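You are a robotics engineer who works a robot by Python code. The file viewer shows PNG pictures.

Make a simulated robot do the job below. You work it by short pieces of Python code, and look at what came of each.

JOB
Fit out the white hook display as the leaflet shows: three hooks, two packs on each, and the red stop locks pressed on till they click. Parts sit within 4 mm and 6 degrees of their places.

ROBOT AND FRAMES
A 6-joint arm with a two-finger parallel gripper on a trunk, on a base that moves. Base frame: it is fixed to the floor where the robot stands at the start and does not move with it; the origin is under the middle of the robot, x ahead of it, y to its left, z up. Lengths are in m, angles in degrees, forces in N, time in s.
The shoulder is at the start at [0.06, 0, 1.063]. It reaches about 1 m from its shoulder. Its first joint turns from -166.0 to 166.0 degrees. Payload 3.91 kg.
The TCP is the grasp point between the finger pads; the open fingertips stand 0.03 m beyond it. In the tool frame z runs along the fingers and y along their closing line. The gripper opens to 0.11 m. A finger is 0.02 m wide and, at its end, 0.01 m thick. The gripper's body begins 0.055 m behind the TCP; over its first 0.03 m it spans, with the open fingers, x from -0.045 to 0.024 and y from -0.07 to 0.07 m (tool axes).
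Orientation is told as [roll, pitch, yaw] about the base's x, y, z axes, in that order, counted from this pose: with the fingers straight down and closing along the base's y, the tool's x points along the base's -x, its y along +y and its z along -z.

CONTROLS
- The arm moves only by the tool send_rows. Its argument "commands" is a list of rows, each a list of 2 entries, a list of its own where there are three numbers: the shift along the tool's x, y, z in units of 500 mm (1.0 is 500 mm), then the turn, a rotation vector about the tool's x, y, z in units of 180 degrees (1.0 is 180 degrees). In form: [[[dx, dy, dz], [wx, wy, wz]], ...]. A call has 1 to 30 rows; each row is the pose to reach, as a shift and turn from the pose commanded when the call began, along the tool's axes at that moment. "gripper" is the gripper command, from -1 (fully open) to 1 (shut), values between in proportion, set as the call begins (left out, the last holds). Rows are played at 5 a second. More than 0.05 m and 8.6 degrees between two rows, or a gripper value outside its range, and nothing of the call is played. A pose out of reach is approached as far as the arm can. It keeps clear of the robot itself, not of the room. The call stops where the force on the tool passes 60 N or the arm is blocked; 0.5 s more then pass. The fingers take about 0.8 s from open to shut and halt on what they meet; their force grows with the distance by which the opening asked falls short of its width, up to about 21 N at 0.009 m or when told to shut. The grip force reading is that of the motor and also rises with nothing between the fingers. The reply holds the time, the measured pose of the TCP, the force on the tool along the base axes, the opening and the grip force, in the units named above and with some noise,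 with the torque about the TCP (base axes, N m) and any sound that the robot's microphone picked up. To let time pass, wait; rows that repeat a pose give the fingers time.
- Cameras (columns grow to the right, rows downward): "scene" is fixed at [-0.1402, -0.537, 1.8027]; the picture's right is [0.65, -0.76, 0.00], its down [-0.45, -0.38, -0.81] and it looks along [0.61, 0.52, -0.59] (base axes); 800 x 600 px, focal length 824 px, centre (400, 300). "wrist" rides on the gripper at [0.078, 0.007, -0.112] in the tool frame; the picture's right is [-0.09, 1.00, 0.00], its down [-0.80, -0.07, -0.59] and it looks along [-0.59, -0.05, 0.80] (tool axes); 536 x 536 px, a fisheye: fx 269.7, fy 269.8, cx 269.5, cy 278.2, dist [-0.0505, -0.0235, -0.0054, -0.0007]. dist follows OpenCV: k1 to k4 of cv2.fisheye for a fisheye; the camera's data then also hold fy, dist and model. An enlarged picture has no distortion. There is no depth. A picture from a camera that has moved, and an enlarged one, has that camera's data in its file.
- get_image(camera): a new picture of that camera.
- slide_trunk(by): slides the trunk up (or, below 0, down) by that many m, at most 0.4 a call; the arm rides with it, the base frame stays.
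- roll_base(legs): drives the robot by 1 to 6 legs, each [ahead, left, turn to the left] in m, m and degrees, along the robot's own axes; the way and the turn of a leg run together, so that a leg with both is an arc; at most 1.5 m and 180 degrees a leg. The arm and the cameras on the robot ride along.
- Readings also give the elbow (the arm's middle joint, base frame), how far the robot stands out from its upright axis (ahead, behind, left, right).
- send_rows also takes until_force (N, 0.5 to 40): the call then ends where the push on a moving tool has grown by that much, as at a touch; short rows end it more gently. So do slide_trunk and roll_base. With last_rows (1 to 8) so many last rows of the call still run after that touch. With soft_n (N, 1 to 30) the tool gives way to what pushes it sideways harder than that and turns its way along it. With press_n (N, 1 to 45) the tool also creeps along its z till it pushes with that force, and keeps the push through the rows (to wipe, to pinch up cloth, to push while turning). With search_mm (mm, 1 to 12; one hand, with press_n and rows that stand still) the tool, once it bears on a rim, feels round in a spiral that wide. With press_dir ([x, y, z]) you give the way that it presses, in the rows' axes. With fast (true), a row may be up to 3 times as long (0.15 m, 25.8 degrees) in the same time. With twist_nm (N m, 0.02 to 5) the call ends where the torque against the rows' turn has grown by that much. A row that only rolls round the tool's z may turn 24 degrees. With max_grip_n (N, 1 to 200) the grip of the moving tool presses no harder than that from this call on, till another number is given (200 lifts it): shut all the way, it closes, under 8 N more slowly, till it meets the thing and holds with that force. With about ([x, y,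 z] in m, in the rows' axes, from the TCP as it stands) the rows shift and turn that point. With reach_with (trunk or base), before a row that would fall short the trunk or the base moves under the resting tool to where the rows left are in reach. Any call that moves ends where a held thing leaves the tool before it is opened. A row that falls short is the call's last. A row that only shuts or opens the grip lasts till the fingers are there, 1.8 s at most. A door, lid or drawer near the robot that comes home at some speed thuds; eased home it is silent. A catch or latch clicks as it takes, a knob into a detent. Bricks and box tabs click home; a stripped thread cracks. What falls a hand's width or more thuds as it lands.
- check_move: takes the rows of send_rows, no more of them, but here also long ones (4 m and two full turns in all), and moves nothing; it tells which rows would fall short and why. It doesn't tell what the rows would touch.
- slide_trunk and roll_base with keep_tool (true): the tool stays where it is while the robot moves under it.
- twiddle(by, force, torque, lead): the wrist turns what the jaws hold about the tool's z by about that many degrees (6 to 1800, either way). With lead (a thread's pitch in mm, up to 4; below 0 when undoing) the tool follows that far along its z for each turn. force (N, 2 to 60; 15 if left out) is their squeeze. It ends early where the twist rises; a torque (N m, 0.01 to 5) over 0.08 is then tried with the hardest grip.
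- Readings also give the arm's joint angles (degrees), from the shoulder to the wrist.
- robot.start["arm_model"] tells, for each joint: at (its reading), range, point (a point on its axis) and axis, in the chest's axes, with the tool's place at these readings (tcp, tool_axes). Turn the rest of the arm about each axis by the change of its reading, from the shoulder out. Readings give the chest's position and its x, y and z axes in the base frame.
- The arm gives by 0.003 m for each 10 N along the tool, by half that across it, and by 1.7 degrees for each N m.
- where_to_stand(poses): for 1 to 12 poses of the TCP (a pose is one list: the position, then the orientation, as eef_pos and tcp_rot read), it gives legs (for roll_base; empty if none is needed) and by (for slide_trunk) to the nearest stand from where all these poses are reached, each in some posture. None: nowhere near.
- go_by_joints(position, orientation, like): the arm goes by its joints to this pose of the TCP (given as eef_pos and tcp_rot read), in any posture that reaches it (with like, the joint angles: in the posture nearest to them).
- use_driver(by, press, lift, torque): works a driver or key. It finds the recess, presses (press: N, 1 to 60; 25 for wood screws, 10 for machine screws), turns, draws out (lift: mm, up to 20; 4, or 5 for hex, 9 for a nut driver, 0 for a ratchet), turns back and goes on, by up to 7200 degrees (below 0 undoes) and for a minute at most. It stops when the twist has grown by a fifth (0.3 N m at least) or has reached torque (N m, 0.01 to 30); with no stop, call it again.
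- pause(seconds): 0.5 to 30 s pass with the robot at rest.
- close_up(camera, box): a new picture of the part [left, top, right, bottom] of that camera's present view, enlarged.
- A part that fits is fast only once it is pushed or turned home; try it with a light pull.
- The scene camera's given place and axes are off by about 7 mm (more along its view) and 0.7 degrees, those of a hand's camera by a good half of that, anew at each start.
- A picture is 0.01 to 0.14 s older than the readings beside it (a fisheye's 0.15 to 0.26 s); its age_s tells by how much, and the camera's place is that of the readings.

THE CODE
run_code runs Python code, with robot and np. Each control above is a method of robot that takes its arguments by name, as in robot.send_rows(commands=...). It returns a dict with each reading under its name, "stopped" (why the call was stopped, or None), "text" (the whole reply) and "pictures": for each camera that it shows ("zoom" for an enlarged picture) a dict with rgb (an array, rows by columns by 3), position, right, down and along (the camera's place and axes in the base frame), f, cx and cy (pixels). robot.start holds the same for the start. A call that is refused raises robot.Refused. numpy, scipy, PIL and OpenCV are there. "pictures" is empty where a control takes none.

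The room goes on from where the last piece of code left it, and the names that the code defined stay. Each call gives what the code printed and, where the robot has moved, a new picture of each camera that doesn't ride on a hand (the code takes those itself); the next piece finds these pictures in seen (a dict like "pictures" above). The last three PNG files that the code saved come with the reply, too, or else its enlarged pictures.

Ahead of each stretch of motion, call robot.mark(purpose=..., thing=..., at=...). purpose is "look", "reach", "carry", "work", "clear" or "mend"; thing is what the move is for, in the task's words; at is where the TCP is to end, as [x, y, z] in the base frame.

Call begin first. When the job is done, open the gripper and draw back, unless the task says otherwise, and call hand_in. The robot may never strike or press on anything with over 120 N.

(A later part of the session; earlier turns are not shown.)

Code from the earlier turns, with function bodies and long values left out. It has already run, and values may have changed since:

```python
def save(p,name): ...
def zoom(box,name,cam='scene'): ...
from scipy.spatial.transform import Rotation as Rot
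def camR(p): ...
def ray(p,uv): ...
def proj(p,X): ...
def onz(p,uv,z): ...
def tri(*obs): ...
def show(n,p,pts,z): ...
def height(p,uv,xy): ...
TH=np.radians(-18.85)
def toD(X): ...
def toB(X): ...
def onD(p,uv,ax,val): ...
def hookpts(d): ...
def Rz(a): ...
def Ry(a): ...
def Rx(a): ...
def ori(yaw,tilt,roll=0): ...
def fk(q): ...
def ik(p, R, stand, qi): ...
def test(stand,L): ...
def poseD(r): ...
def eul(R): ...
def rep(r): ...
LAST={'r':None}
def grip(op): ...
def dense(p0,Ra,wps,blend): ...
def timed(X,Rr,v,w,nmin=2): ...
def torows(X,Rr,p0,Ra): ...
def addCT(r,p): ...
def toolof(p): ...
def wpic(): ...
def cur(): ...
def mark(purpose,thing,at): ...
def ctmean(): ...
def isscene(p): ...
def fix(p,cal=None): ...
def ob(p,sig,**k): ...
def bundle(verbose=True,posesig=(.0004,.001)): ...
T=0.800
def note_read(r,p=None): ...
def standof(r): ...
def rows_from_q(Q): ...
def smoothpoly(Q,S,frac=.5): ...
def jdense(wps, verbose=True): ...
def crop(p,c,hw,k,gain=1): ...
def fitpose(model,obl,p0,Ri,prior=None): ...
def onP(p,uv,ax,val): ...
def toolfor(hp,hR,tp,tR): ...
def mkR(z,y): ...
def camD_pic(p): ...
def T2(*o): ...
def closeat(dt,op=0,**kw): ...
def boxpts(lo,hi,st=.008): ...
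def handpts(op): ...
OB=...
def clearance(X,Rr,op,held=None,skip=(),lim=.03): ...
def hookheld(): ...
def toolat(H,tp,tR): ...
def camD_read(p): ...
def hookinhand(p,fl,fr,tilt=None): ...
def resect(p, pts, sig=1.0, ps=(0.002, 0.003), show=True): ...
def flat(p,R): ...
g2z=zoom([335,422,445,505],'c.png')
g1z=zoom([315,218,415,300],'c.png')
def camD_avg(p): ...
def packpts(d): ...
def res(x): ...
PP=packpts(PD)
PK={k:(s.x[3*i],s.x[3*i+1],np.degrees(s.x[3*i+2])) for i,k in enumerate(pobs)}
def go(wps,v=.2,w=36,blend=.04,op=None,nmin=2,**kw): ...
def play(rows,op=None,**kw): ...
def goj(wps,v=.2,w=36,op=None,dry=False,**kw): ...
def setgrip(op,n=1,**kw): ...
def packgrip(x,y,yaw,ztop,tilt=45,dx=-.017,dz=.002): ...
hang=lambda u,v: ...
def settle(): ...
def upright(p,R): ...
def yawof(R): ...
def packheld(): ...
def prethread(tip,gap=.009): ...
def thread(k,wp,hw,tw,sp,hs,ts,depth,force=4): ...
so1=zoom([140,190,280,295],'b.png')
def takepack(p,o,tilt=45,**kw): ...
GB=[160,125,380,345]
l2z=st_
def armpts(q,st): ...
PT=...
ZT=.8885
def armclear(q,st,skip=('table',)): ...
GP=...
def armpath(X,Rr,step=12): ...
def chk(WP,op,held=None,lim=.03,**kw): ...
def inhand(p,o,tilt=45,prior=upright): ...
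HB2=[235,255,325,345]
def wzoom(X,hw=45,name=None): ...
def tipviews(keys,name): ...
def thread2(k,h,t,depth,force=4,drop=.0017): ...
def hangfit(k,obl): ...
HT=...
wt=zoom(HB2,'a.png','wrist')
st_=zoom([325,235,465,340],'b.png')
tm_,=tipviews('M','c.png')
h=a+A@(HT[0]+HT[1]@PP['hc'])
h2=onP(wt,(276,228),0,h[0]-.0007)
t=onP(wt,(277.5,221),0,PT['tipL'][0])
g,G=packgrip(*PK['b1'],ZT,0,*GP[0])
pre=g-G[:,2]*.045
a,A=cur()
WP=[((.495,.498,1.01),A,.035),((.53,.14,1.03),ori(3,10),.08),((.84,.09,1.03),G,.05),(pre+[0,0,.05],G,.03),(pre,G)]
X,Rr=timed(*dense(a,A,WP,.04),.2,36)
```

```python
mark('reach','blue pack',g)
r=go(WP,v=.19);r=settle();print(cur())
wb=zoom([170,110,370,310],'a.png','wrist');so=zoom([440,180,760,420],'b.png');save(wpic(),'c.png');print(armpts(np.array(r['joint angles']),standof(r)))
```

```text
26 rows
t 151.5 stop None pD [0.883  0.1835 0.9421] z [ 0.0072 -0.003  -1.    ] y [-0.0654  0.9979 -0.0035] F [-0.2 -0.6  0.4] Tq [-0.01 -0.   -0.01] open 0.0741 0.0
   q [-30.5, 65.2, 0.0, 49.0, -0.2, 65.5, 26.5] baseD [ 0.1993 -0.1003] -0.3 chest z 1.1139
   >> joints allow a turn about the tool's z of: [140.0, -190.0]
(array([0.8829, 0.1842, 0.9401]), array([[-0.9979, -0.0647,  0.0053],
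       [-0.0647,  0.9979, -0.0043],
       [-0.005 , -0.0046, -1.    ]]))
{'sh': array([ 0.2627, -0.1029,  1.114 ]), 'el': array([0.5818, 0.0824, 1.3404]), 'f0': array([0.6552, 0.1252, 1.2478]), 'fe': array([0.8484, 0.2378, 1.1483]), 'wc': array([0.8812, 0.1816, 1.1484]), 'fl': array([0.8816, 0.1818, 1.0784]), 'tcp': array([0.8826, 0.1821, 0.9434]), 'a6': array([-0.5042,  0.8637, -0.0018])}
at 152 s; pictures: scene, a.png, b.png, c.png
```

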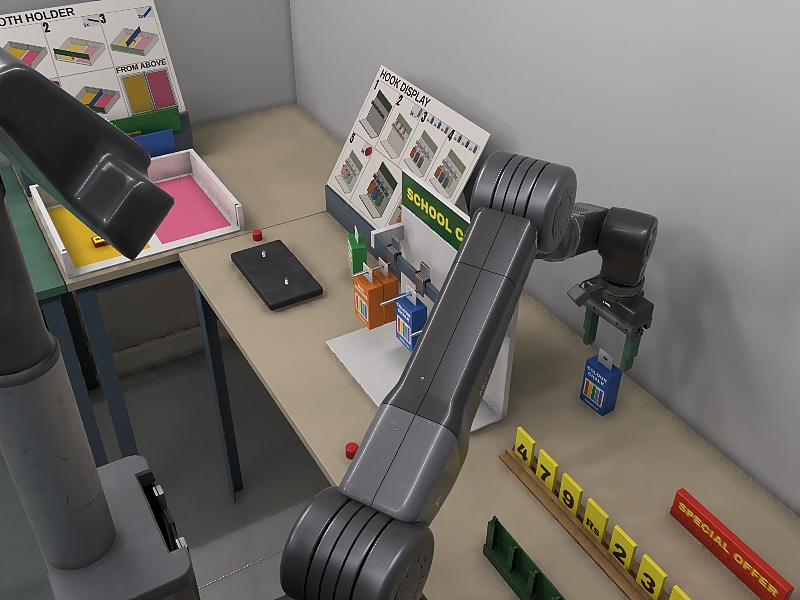

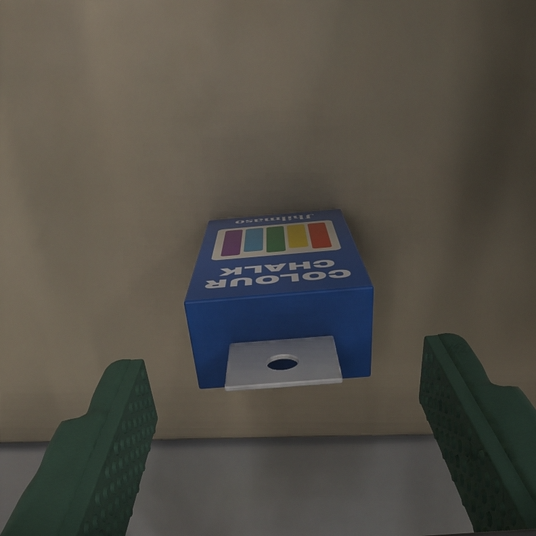

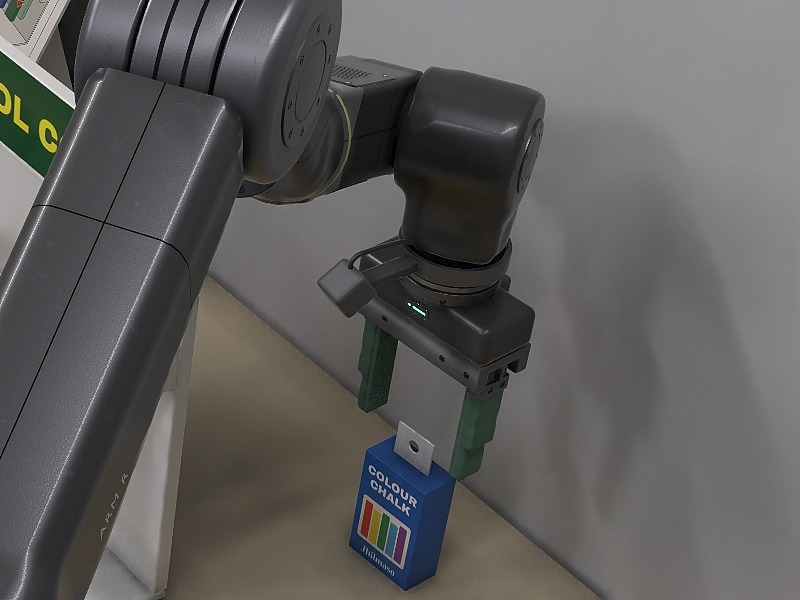

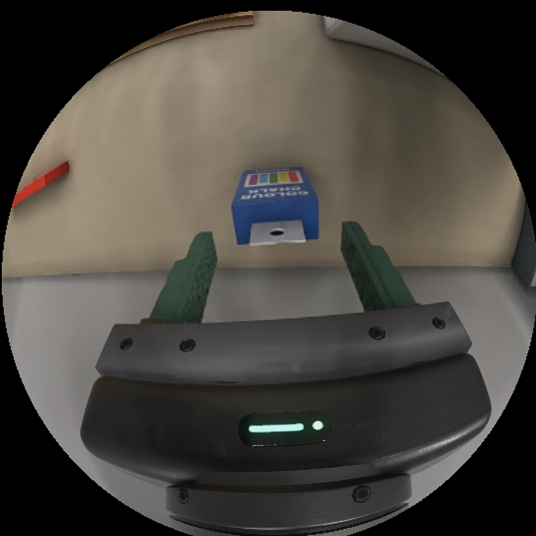

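```python
a,A=cur();pp,pR=fitpose(PP,[(wb,dict(fl=(374,287),fr=(183,301),bl=(371,376),br=(199,389),flb=(340,209),frb=(209,220),tl=(342,381),tr=(224,389),h=(283,362)))],a+A[:,2]*.05,Rz(3),lambda p,R:[R[2,0]*1e3,R[2,1]*1e3,(p[2]-ZT)*1e3])
g,G=packgrip(pp[0],pp[1],yawof(pR),pp[2],0,0,.008);print(g-a)
r=go([(g,G)],v=.05);assert r['stopped'] is None
setgrip(0,max_grip_n=15);settle()
wb2=zoom(GB,'a.png','wrist');so=zoom([440,180,760,420],'b.png')
```

```text
fit rms 0.47 max 1.1 pos [0.8816 0.1834 0.8889] rot [-0.01 -0.    0.41]
[-0.0014 -0.0007 -0.0432]
7 rows
t 153.6 stop None pD [0.8828 0.1834 0.899 ] z [-0.0018  0.0016 -1.    ] y [-0.0567  0.9984  0.0017] F [-0.4  0.2  0.1] Tq [ 0.03 -0.01  0.03] open 0.0741 0.1
   q [-30.4, 68.9, 0.0, 48.7, 0.2, 62.5, 26.7] baseD [ 0.1993 -0.1003] -0.3 chest z 1.1139
   >> joints allow a turn about the tool's z of: [140.0, -200.0]
1 rows
t 155.3 stop None pD [0.8827 0.1837 0.8989] z [-0.0037  0.0033 -1.    ] y [-0.0567  0.9984  0.0035] F [ 0.1 -0.6  0.4] Tq [-0.04  0.01 -0.03] open 0.0545 12.5
   q [-30.4, 68.9, 0.0, 48.7, 0.4, 62.3, 26.6] baseD [ 0.1993 -0.1003] -0.3 chest z 1.1139
   >> mean force: [-0.09, -0.04, 0.2]
   >> joints allow a turn about the tool's z of: [140.0, -200.0]
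at 156 s; pictures: scene, a.png, b.png
```

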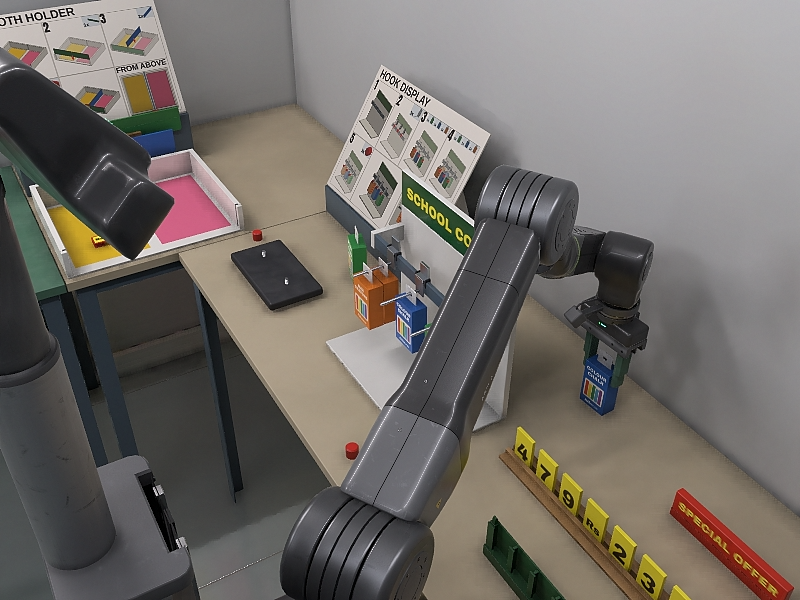

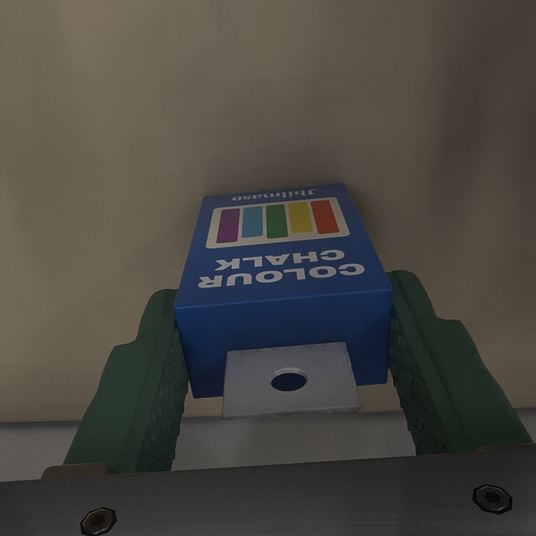

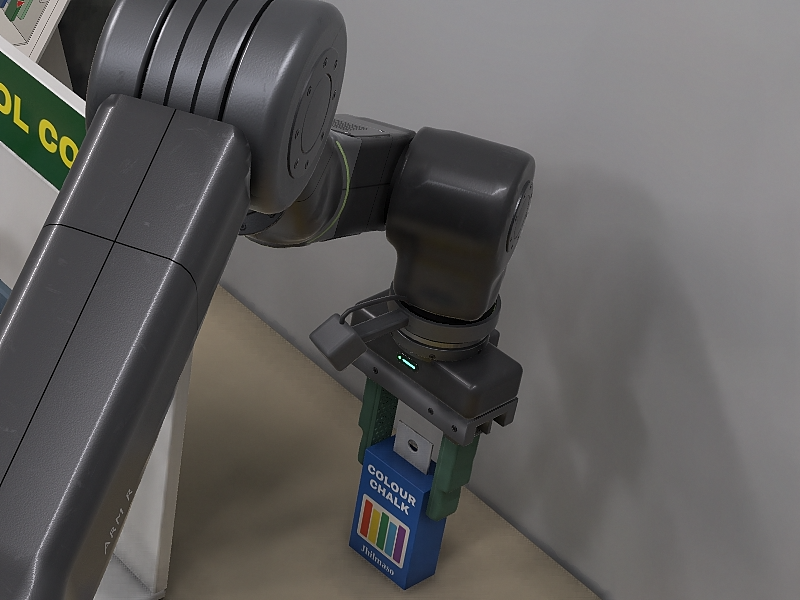

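```python
HT=inhand(wb2,dict(fl=(393,289),fr=(173,307),bl=(387,382),br=(193,398),flb=(343,183),frb=(204,196),tl=(361,408),tr=(221,418),h=(289,379)),0,lambda p,R:[R[2,0]*1e3,R[2,1]*1e3,(p[2]-ZT)*500])
OB.pop('b1');OB.pop('b1t')
a,A=cur();tg=prethread(PT['tipM'],.016)
WP=[(a+[0,-.01,.06],A,.03),((.82,.09,1.025),A,.05),((.515,.14,1.025),tg[1],.08),(tg[0]+[-.05,0,0],tg[1],.035),tg]
chk(WP,.055,packheld(),lim=.035);chk(WP+[(tg[0]+[.045,0,-.001],tg[1])],.074,packheld(),lim=.02)
mark('carry','blue pack',tg[0]+[.045,0,-.001])
r=go(WP,v=.19);settle();print(cur())
wt=zoom([235,245,325,335],'a.png','wrist');st_=zoom([335,255,485,375],'b.png');tl_,tr_=tipviews('LR','c.png');print(proj(fix(wt),PT['tipM']))
```

```text
fit rms 1.03 max 3.6 pos [0.8821 0.1836 0.8887] rot [-0.2  -0.21  0.35]
hole in tool [ 0.0002  0.     -0.0059]
clearances mm {'fing-prongM': (24, 1.0), 'fing-pL2': (28, 1.0), 'held-table': (0, 0.0), 'held-prongM': (13, 1.0)}
arm min ((20, 'panel'), 0.0, np.float64(0.0)) ikerr 0.0 min|j6| 44.0 qmin [-70.  27.   0.  48.   0.  44.  23.] qmax [-27.  69.   0. 108.   0.  66.  70.]
clearances mm {'fing-pR1': (13, 1.0), 'fing-pL1': (14, 1.0), 'fing-pM1': (9, 1.0), 'fing-pL2': (13, 0.98), 'body-hookM': (4, 1.0), 'held-table': (0, 0.0), 'held-prongM': (0, 0.88), 'held-pM1': (0, 1.0)}
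arm min ((20, 'panel'), 0.0, np.float64(0.0)) ikerr 0.0 min|j6| 44.0 qmin [-70.  27.   0.  48.   0.  44.  23.] qmax [-27.  69.   0. 108.   0.  66.  70.]
23 rows
t 160.9 stop None pD [0.5548 0.4035 0.9865] z [-0.0017  0.0052 -1.    ] y [0.0009 1.     0.0052] F [-0.7  0.3 -0.8] Tq [-0.03 -0.03  0.02] open 0.0545 12.9
   q [-66.4, 50.4, 0.0, 72.0, 0.3, 57.2, 66.0] baseD [ 0.1993 -0.1003] -0.3 chest z 1.1152
   >> joints allow a turn about the tool's z of: [100.0, -230.0]
(array([0.5555, 0.4014, 0.9858]), array([[-1.    ,  0.0016, -0.0021],
       [ 0.0016,  1.    ,  0.0048],
       [ 0.0021,  0.0048, -1.    ]]))
L pred [233.7 262.6] 1544.1
R pred [296.1 252. ] 1832.9
[[296.0753 336.7683]]
at 161 s; pictures: scene, a.png, b.png, c.png
```

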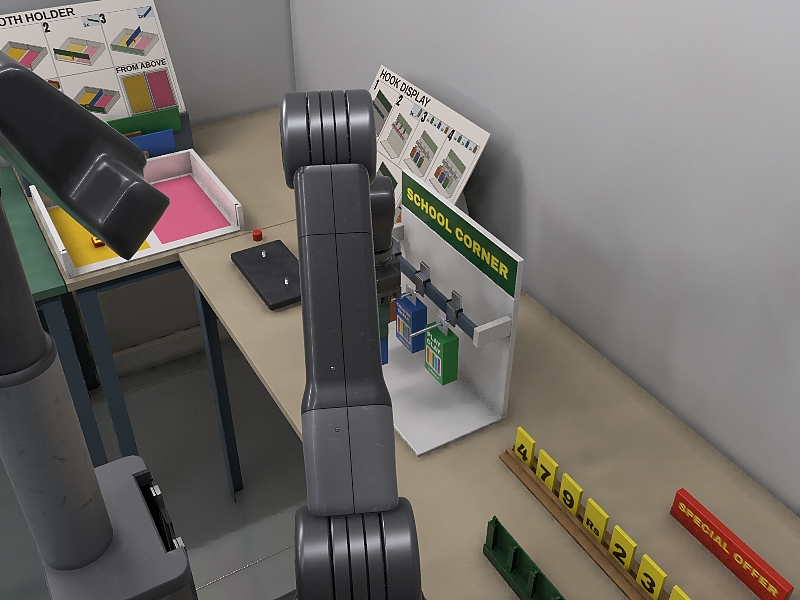

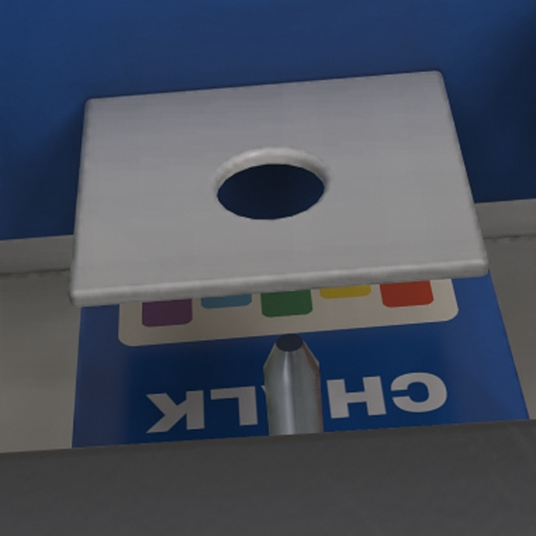

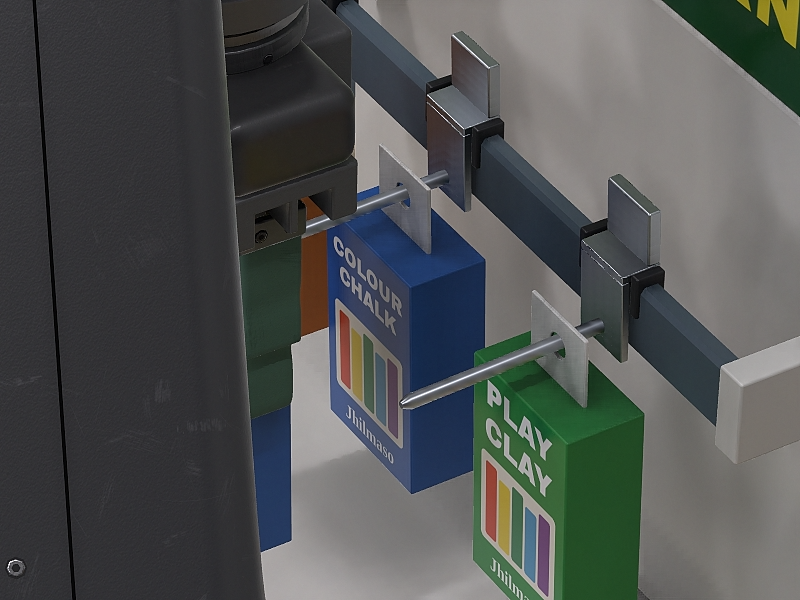

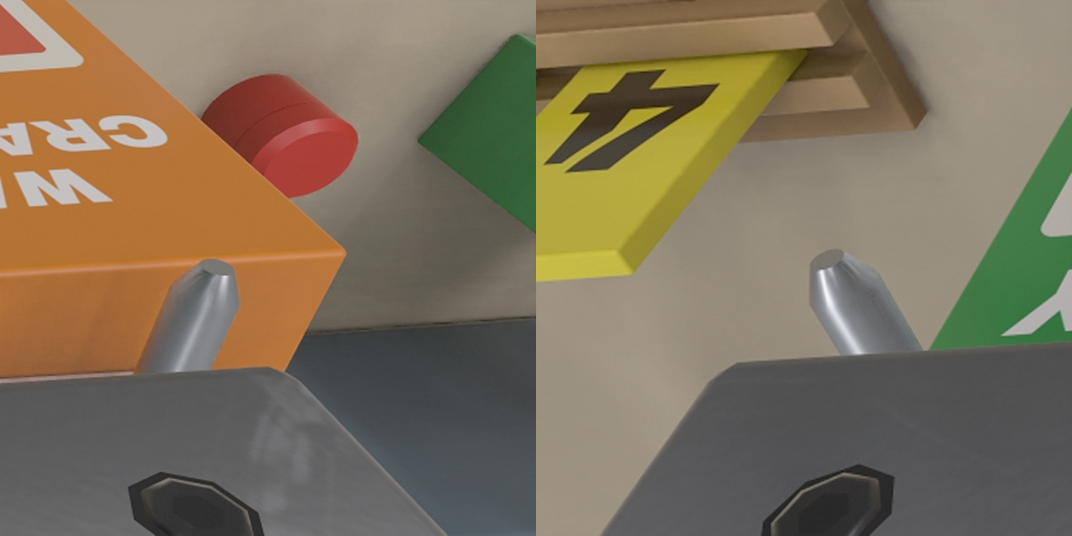

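```python
a,A=cur()
HT2=inhand(wt,dict(tl=(490,269),tr=(69,301),h=(272,183.5),tlb=(441,70),trb=(85,99)),0,lambda p,R:list(Rot.from_matrix(R@(A@HT[1]).T).as_rotvec()*1e3));print(HT[0]+HT[1]@PP['hc'])
for pts in ([(wt,PT['tipM'],(289.5,342)),(tr_,PT['tipR'],(291,258))],[(wt,PT['tipM'],(289.5,342)),(tr_,PT['tipR'],(291,258)),(tl_,np.array([.5712,.4978,.9921]),(217,267))]):
    fx=resect(wt,pts,sig=3)
print('held brb in scene',proj(fix(st_),a+A@(HT[0]+HT[1]@PP['brb'])),'seen (291,541)')
print('tipR scene',proj(fix(st_),PT['tipR']),'seen (401,405)')
hangfit('M',[(st_,dict(fr=(410,287),br=(486,259),frb=(411,494),flb=(330,404),tl=(380,143),tr=(429,189),trb=(428,256)))])
hangfit('R',[(st_,dict(fr=(568,445),br=(645,413),fl=(474,351),flb=(472,561),tl=(534,290),tr=(587,341),trb=(584,408)))])
```

```text
fit rms 1.13 max 2.0 pos [0.5553 0.4015 0.977 ] rot [-0.26 -0.23  0.35]
hole in tool [ 0.0002  0.0002 -0.0064]
[ 0.0002  0.     -0.0059]
resect d [-0.5  0.6 -0.1] [ 0.   -0.   -0.01] reading-pic [-0.3 -0.3  0.1] [ 0.03 -0.02  0.04] res 0.1
resect d [-0.3  0.5 -0.2] [-0.    0.   -0.05] reading-pic [-0.3 -0.3  0.1] [ 0.03 -0.02  0.04] res 0.3
held brb in scene [[295.7193 541.5126]] seen (291,541)
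tipR scene [[400.8784 404.6101]] seen (401,405)
fit rms 0.71 max 1.5 pos [0.6304 0.4031 0.9775] rot [-0.07 -1.02  0.02]
M hole depth mm 15.8 centre depth 14.7 dv 0.4 hole [0.6301 0.4032 0.9927]
fit rms 0.58 max 1.3 pos [0.6309 0.308  0.9774] rot [-0.67 -0.51  0.32]
R hole depth mm 15.2 centre depth 14.7 dv -0.4 hole [0.6308 0.3081 0.9926]
at 161 s; pictures: none, as the robot has not moved
```

```python
r=thread2('M',np.array([.5547,.4021,.9918]),PT['tipM'],.0463,drop=.0019);settle();print(cur())
wt2=zoom([195,170,365,340],'a.png','wrist');st2=zoom([335,235,505,375],'b.png')
```

```text
d [0.0165 0.0006 0.0005] ax [1.     0.0004 0.0351]
12 rows
t 164.1 stop None pD [0.5995 0.4029 0.9859] z [-0.0017  0.0052 -1.    ] y [0.0009 1.     0.0052] F [-0.8 -0.1  0.2] Tq [-0.02  0.02 -0.02] open 0.0545 11.6
   q [-62.5, 52.7, 0.0, 67.0, 0.3, 59.8, 62.1] baseD [ 0.1993 -0.1003] -0.3 chest z 1.1153
   >> joints allow a turn about the tool's z of: [110.0, -230.0]
(array([0.5991, 0.4023, 0.9852]), array([[-1.    ,  0.0013, -0.0021],
       [ 0.0013,  1.    ,  0.005 ],
       [ 0.0021,  0.005 , -1.    ]]))
at 165 s; pictures: scene, a.png, b.png
```

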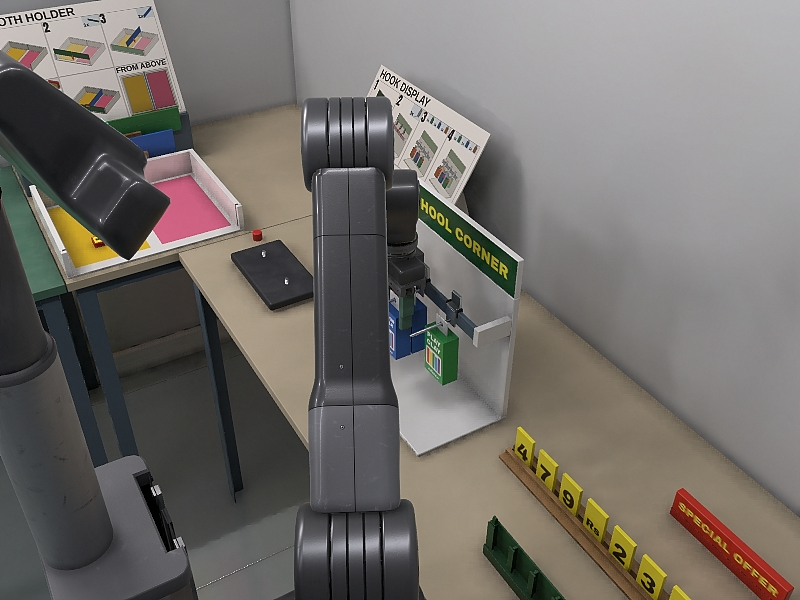

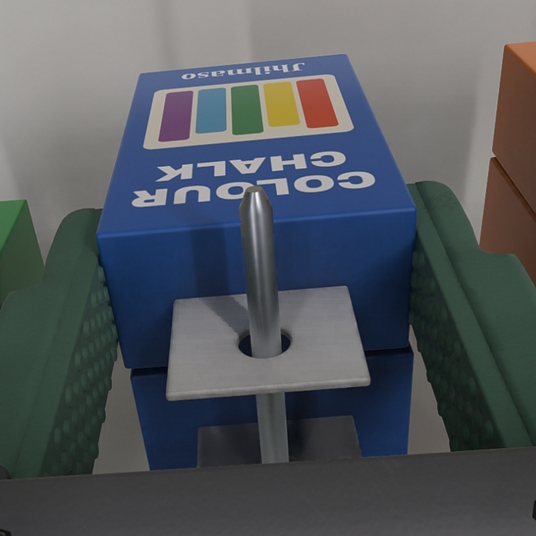

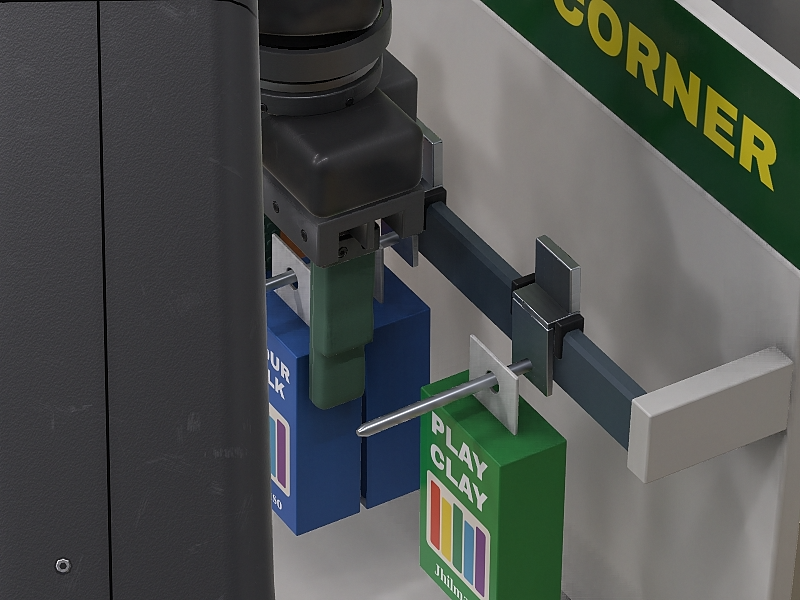

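```python
mark('clear','blue pack',(.5,.403,1.02))
r=setgrip(.073)
OB['pM2']=((.5995,.403,.94),(.015,.028,.066),0)
LZ=T+.0195
LK={'l1':onP(so1,(669,237),2,LZ),'l2':onP(l2z,(457,411),2,LZ),'l3':onP(g2z,(127,175),2,LZ)};print(LK,PT['l3'])
lb=onP(g1z,(560,415),2,T);print('leaflet foot',lb,onP(g1z,(200,25),2,T))
OB['leaflet']=((.88,.83,.96),(.1,.24,.17),0)
for st in [(-.05,.58,-30,1.115),(-.03,.6,-30,1.115)]:
    print(st)
    L=[('g1',*packgrip(*PK['g1'],ZT,tl,*GP[tl])) for tl in (20,25)]+[('hang',*packgrip(u,v,0,.979,tl,*GP[tl])) for tl in (20,25) for u,v in ((.5,.5),(.5,.308),(.6,.308))]
    L+=[(k,(p[0],p[1],.835),ori(0,0)) for k,p in LK.items()]+[('k',(.52,v,.992),ori(0,92)) for v in (.498,.403,.308)]
    for n,g,G in L:
        q,e,_=ik(g,G,st,[-30,50,0,80,0,40 if G[2,2]<-.3 else -60,0]);print('  ',n,np.round(g,2),q.round(),round(e,3),armclear(q,st))
```

```text
1 rows
t 165.4 stop None pD [0.5997 0.4031 0.9859] z [ 0.      0.0052 -1.    ] y [0.0009 1.     0.0052] F [-0.2  0.3 -0.2] Tq [0. 0. 0.] open 0.0727 0.1
   q [-62.5, 52.8, 0.0, 66.9, 0.3, 60.0, 62.1] baseD [ 0.1993 -0.1003] -0.3 chest z 1.1153
   >> mean force: [-0.14, -0.19, 0.16]
   >> joints allow a turn about the tool's z of: [110.0, -230.0]
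{'l1': array([0.5772, 0.9889, 0.8195]), 'l2': array([0.6993, 0.6693, 0.8195]), 'l3': array([0.4546, 0.2933, 0.8195])} [0.4541 0.2929 0.8198]
leaflet foot [0.7605 0.7153 0.8   ] [0.7697 0.9659 0.8   ]
(-0.05, 0.58, -30, 1.115)
   g1 [0.7  0.75 0.9 ] [-54.  69.   0.  56. -20.  42.  55.] 0.0 ('g1t', 73)
   g1 [0.7  0.75 0.89] [-55.  68.   0.  61. -29.  36.  64.] 0.0 ('g1t', 75)
   hang [0.49 0.5  0.99] [-32.  38.   0. 102.  -2.  20.   4.] 0.0 ('prongL', 124)
   hang [0.49 0.31 0.99] [ -8.  43.   0.  89.  14.  31. -33.] 0.0 ('prongR', 124)
   hang [0.59 0.31 0.99] [-12.  51.   0.  72.  10.  39. -25.] 0.0 ('prongR', 74)
   hang [0.49 0.5  0.98] [-32.  38.   0. 106.  -5.  12.   7.] 0.0 ('prongL', 130)
   hang [0.49 0.31 0.98] [ -7.  42.   0.  90.  22.  26. -42.] 0.0 ('prongR', 130)
   hang [0.59 0.31 0.98] [-11.  50.   0.  75.  15.  32. -30.] 0.0 ('prongR', 72)
   l1 [0.58 0.99 0.84] [-72.  81.   0.  34.   0.  66.  42.] 0.0 ('tray', 72)
   l2 [0.7  0.67 0.84] [-45.  78.   0.  39.  -0.  62.  15.] 0.0 ('leaflet', 31)
   l3 [0.45 0.29 0.84] [ -8.  61.   0.  84.  -0.  35. -22.] 0.0 ('prongR', 64)
   k [0.52 0.5  0.99] [-33.  65.   0. 116.   3. -92.  -0.] 0.0 ('prongL', 139)
   k [0.52 0.4  0.99] [-16.  65.   0. 114. -14. -91.   0.] 0.0 ('prongM', 139)
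   k [0.52 0.31 0.99] [ -1.  65.   0. 108. -29. -86.   3.] 0.0 ('prongR', 139)
(-0.03, 0.6, -30, 1.115)
   g1 [0.7  0.75 0.9 ] [-53.  67.   0.  62. -21.  38.  56.] 0.0 ('g1t', 73)
   g1 [0.7  0.75 0.89] [-54.  66.   0.  67. -32.  32.  67.] 0.0 ('g1t', 75)
   hang [0.49 0.5  0.99] [-30.  37.   0. 105.   0.  19.  -1.] 0.0 ('prongL', 124)
   hang [0.49 0.31 0.99] [ -5.  42.   0.  89.  16.  31. -38.] 0.0 ('prongR', 124)
   hang [0.59 0.31 0.99] [ -9.  50.   0.  74.  11.  38. -29.] 0.0 ('prongR', 74)
   hang [0.49 0.5  0.98] [-29.  36.   0. 108.   1.  11.  -1.] 0.0 ('prongL', 130)
   hang [0.49 0.31 0.98] [ -3.  41.   0.  91.  25.  27. -47.] 0.0 ('prongR', 130)
   hang [0.59 0.31 0.98] [ -8.  49.   0.  76.  17.  32. -34.] 0.0 ('prongR', 72)
   l1 [0.58 0.99 0.84] [-72.  77.   0.  43.   0.  60.  42.] 0.0 ('tray', 72)
   l2 [0.7  0.67 0.84] [-44.  76.   0.  46.  -0.  58.  14.] 0.0 ('leaflet', 31)
   l3 [0.45 0.29 0.84] [ -5.  61.   0.  85.  -0.  34. -25.] 0.0 ('prongR', 61)
   k [0.52 0.5  0.99] [-29.  65.   0. 119.  -1. -96.  -0.] 0.0 ('prongL', 139)
   k [0.52 0.4  0.99] [-11.  65.   0. 116. -19. -93.  -0.] 0.0 ('prongM', 139)
   k [0.52 0.31 0.99] [  4.  65.   0. 110. -34. -87.   3.] 0.0 ('prongR', 139)
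at 165 s; pictures: scene
```

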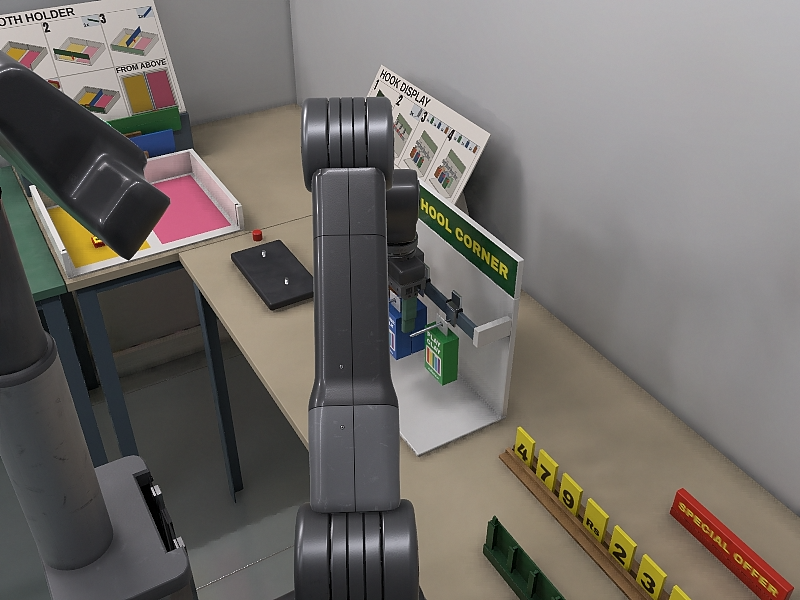

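```python
WP=[((.545,.403,1.0),ori(0,3),.02),((.495,.403,1.015),ori(10,15))];chk(WP,.073,lim=.015)
r=go(WP,v=.15)
b=r['robot x, y, heading'];bd=toD([b[0],b[1],0]);hd=b[2]-np.degrees(TH);turn=-30-hd
leg=Rz(hd+turn/2).T@(np.array([-.05,.58,0])-bd)*(np.radians(turn/2)/np.sin(np.radians(turn/2)));print(leg)
a,A=cur();pos=bd.copy();Xs=[];Ms=[]
for i in range(50):
    pos=pos+Rz(hd+turn*(i+.5)/50)@leg/50;Rt=Rz(turn*(i+1)/50);Xs.append(pos+Rt@(a-bd));Ms.append(Rt@A)
print(pos,Xs[-1]);clearance(np.array(Xs),Rot.from_matrix(np.array(Ms)),.073,lim=.07)
mark('reach','green pack',Xs[-1])
r=robot.roll_base(legs=[[float(leg[0]),float(leg[1]),float(turn)]]);LAST['r']=r;note_read(r);rep(r);settle()
sp=zoom([335,230,515,400],'a.png');save(wpic(),'b.png')
```

```text
clearances mm {'fing-pR1': (13, 0.0), 'fing-pL1': (14, 0.0), 'fing-pM1': (9, 0.0), 'fing-pL2': (14, 0.25), 'fing-pM2': (8, 0.0), 'body-hookM': (4, 0.0)}
arm min ((46, 'hookM'), 0.0, np.float64(0.0)) ikerr 0.0 min|j6| 47.0 qmin [-77.  44.   0.  66. -19.  47.  62.] qmax [-62.  53.   0.  85.   0.  60.  79.]
7 rows
t 168.0 stop None pD [0.4951 0.4025 1.0152] z [ 0.2557  0.0399 -0.9659] y [-0.1667  0.986  -0.0034] F [ 0.4 -0.1 -0.1] Tq [0.01 0.   0.01] open 0.0727 0.1
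   q [-76.8, 43.4, 0.0, 85.3, -19.0, 46.9, 79.4] baseD [ 0.1993 -0.1003] -0.3 chest z 1.1153
   >> joints allow a turn about the tool's z of: [90.0, -250.0]
[-0.4234  0.598   0.    ]
[-0.05  0.58  0.  ] [0.4566 0.8704 1.0148]
clearances mm {'fing-prongM': (58, 0.0), 'fing-pM2': (68, 0.0)}
t 172.3 stop None pD [0.4617 0.872  1.0161] z [ 0.2419 -0.0921 -0.9659] y [ 0.3498  0.9368 -0.0017] F [ 0.2  0.5 -0.6] Tq [-0.02 -0.02 -0.03] open 0.0727 0.1
   q [-76.8, 43.4, 0.0, 85.3, -19.0, 47.0, 79.4] baseD [-0.0446  0.5843] -30.4 chest z 1.1144
at 173 s; pictures: scene, a.png, b.png
```

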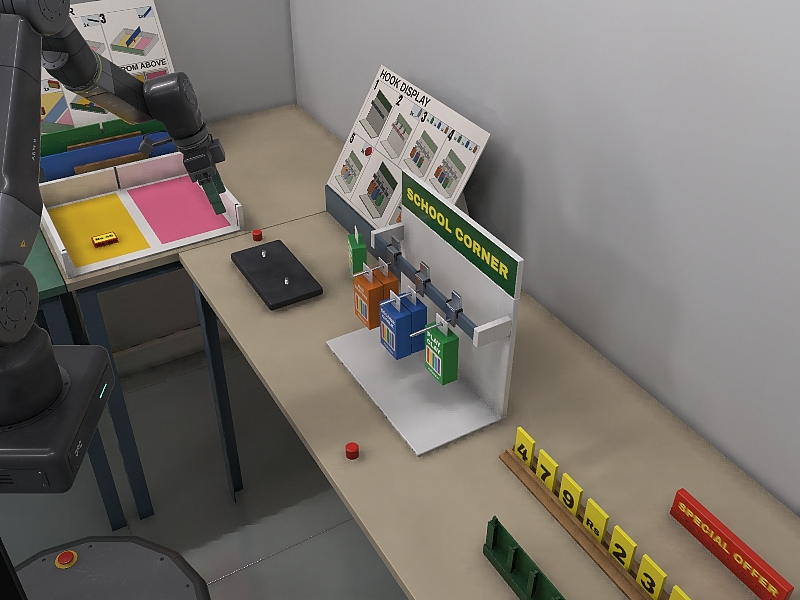

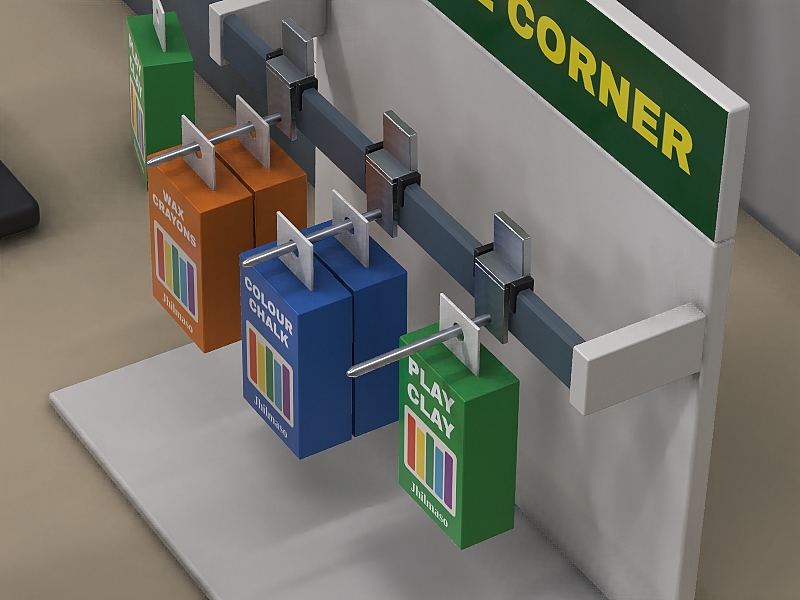

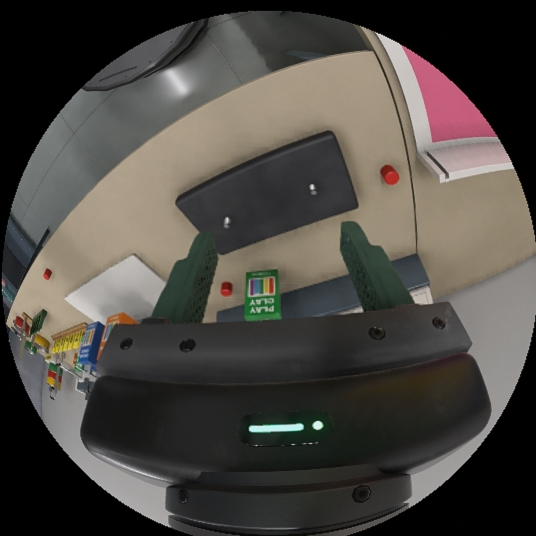

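```python
wl1=wzoom(LK['l1'],30,None);wl2=wzoom(LK['l2'],30,None);save(np.hstack([wl1['rgb'],wl2['rgb']]),'b.png');print(proj(fix(wl1),LK['l1']),proj(fix(wl2),LK['l2']))
g,G=packgrip(*PK['g1'],ZT,25,*GP[25]);pre=g-G[:,2]*.05
WP=[(pre-G[:,2]*.04,G),(pre,G)];chk(WP+[(g,G)],.078)
mark('reach','green pack',g)
r=go(WP,v=.19,op=.078);settle();print(cur())
wg=zoom([170,130,370,330],'a.png','wrist')
```

```text
[[228.1457 303.3093]] [[276.3698 263.5887]]
clearances mm {'fing-g1': (11, 0.83), 'fing-g1t': (23, 0.91)}
arm min ((75, 'g1t'), 1.0, np.float64(0.0)) ikerr 0.0 min|j6| 35.0 qmin [-77.  44.   0.  62. -30.  35.  65.] qmax [-55.  68.   0.  85. -19.  47.  79.]
10 rows
t 175.8 stop None pD [0.6734 0.7513 0.9412] z [ 0.4014 -0.1218 -0.9078] y [0.2968 0.9549 0.0032] F [ 0.7  0.2 -0.1] Tq [0. 0. 0.] open 0.0779 0.1
   q [-56.5, 61.1, 0.0, 67.5, -29.2, 36.2, 65.0] baseD [-0.0446  0.5843] -30.4 chest z 1.1151
   >> joints allow a turn about the tool's z of: [100.0, -230.0]
(array([0.674 , 0.7513, 0.9407]), array([[-0.866 ,  0.2988,  0.4009],
       [ 0.272 ,  0.9543, -0.1237],
       [-0.4195,  0.0019, -0.9077]]))
at 176 s; pictures: scene, b.png, a.png
```

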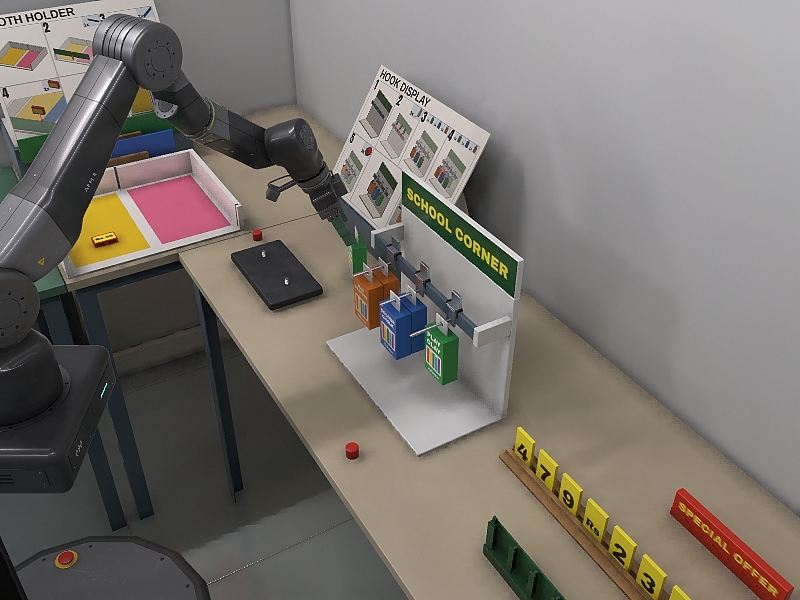

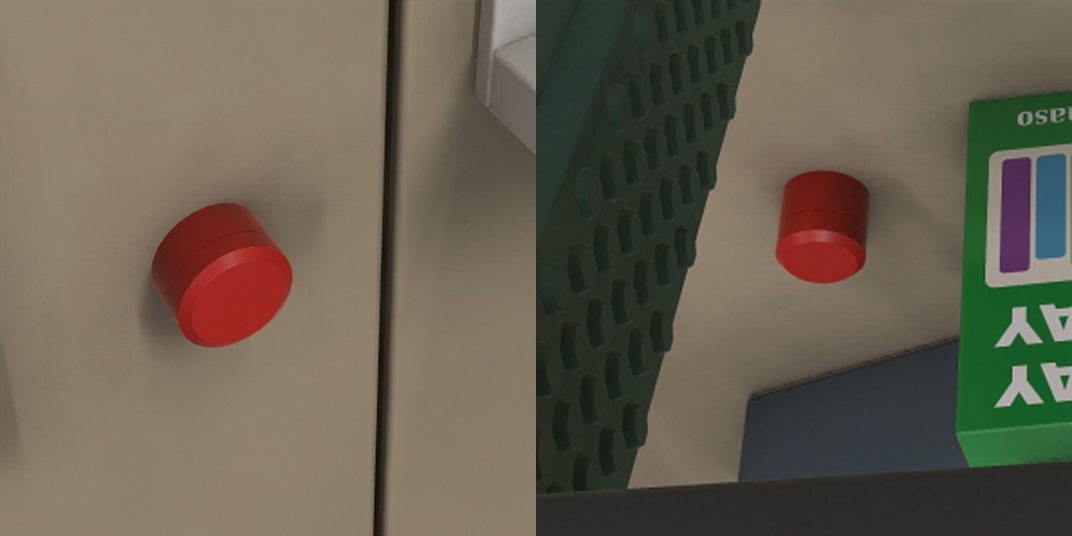

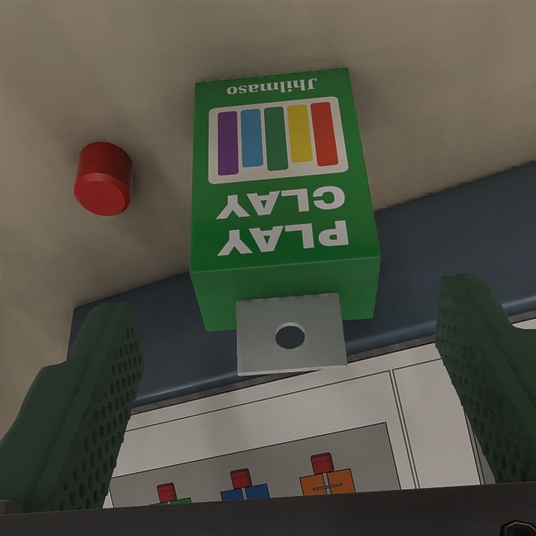

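```python
print(T2((wl1,(237,299)),(so1,(669,237))),T2((wl2,(285,261)),(l2z,(457,411)),(wg,(102,197))))
takepack(wg,dict(fl=(381,255),fr=(190,271),bl=(373,317),br=(206,331),flb=(348,67),frb=(195,82),tl=(347,366),tr=(238,374),h=(290,335.5)),25,dx=GP[25][0],dz=GP[25][1])
wg2=zoom(GB,'a.png','wrist')
```

```text
(array([0.578 , 0.991 , 0.8182]), [0.03, 0.03]) (array([0.6998, 0.6705, 0.8186]), [0.75, 0.06, 0.74])
fit rms 0.36 max 0.7 pos [0.7043 0.7427 0.8896] rot [-0.17 -0.16 -0.03]
[ 0.0212 -0.0058 -0.0451]
5 rows
t 177.7 stop None pD [0.6974 0.7474 0.8958] z [ 0.4079 -0.1274 -0.9041] y [0.2982 0.9545 0.    ] F [-0.6  0.1 -0.4] Tq [ 0.   -0.01 -0.02] open 0.0779 0.1
   q [-55.2, 67.2, 0.0, 63.1, -30.7, 34.2, 65.5] baseD [-0.0446  0.5843] -30.4 chest z 1.1151
   >> joints allow a turn about the tool's z of: [100.0, -230.0]
1 rows
t 179.6 stop None pD [0.697  0.7475 0.8963] z [ 0.4057 -0.1293 -0.9048] y [ 0.3006  0.9538 -0.0016] F [ 0.2 -0.8  1.2] Tq [-0.06  0.02 -0.03] open 0.055 13.0
   q [-55.3, 67.2, 0.0, 62.9, -30.4, 34.6, 65.2] baseD [-0.0446  0.5843] -30.4 chest z 1.115
   >> mean force: [0.04, 0.02, 0.41]
   >> joints allow a turn about the tool's z of: [100.0, -230.0]
at 180 s; pictures: scene, a.png
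```

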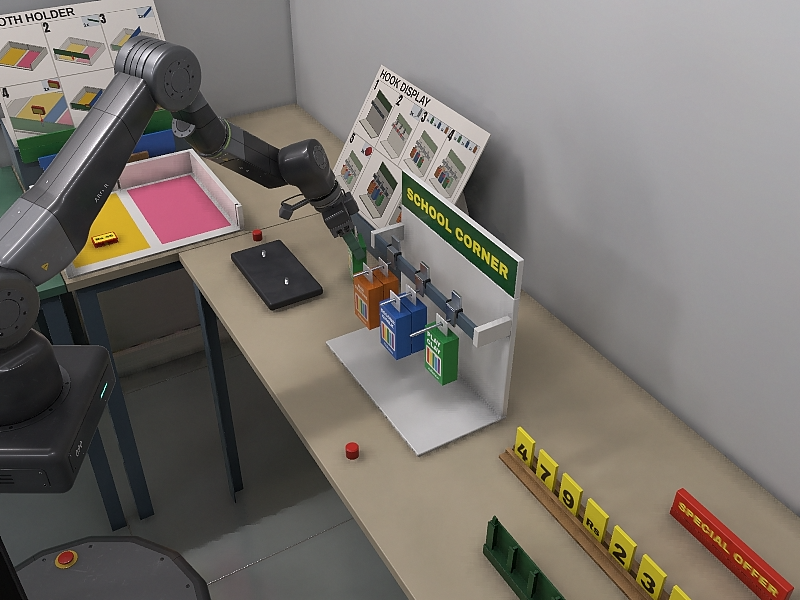

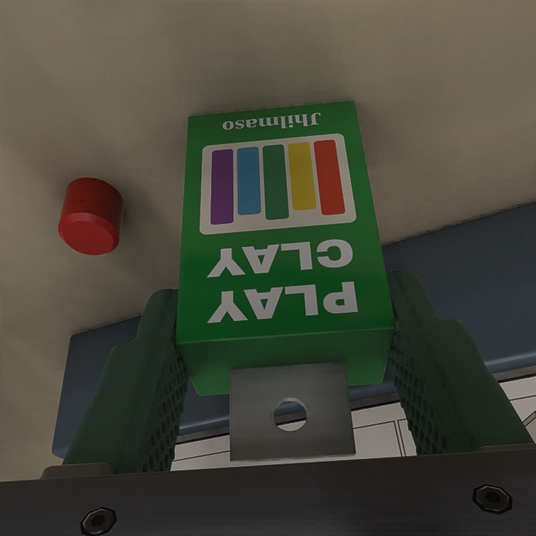

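```python
LK['l1']=np.array([.578,.991,.8185]);LK['l2']=np.array([.6998,.6705,.8186]);LK['l3']=np.array([.4544,.2935,.8188])
HT=inhand(wg2,dict(fl=(395,327),fr=(177,343),bl=(382,382),br=(198,395),flb=(354,100),frb=(188,117),tl=(355,453),tr=(231,461),h=(290,414)),25)
OB.pop('g1');OB.pop('g1t')
a,A=cur();tg=prethread(PT['tipR']+[0,0,.001],.007)
WP=[(a+[-.01,0,.075],A,.04),((.495,.66,1.0),ori(-8,14),.08),(tg[0]+[-.055,0,0],tg[1],.035),tg]
chk(WP,.055,packheld(),lim=.035)
mark('carry','green pack',tg[0]+[.035,0,-.002])
r=go(WP,v=.19);settle();print(cur())
wt=zoom(HB2,'a.png','wrist');st_=zoom([355,295,505,410],'b.png');tm_,=tipviews('M','c.png');print(proj(fix(wt),PT['tipR']))
```

```text
fit rms 0.52 max 1.5 pos [0.7061 0.7436 0.8882] rot [0.19 0.03 0.22]
hole in tool [-0.0127 -0.0001 -0.0033]
clearances mm {'fing-prongR': (25, 1.0), 'fing-pM2': (27, 1.0), 'held-table': (0, 0.0), 'held-prongR': (4, 1.0)}
arm min ((88, 'prongR'), 1.0, np.float64(0.0)) ikerr 0.0 min|j6| 21.0 qmin [-56.  37.   0.  62. -30.  21. -39.] qmax [ -8.  68.   0. 102.  21.  39.  65.]
20 rows
t 185.2 stop None pD [0.5547 0.3076 0.9835] z [ 0.4273 -0.0026 -0.9041] y [0.0061 1.     0.    ] F [0.3 0.  0.2] Tq [0.   0.05 0.02] open 0.055 12.8
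   q [-9.2, 46.4, 0.0, 81.7, 18.1, 29.2, -35.0] baseD [-0.0446  0.5843] -30.4 chest z 1.1134
   >> joints allow a turn about the tool's z of: [200.0, -130.0]
(array([0.555 , 0.3074, 0.9828]), array([[-0.9044,  0.006 ,  0.4267],
       [ 0.0046,  1.    , -0.0044],
       [-0.4267, -0.002 , -0.9044]]))
M pred [235.1 261.8] 1627.9
[[285.0752 265.9763]]
at 186 s; pictures: scene, a.png, b.png, c.png
```

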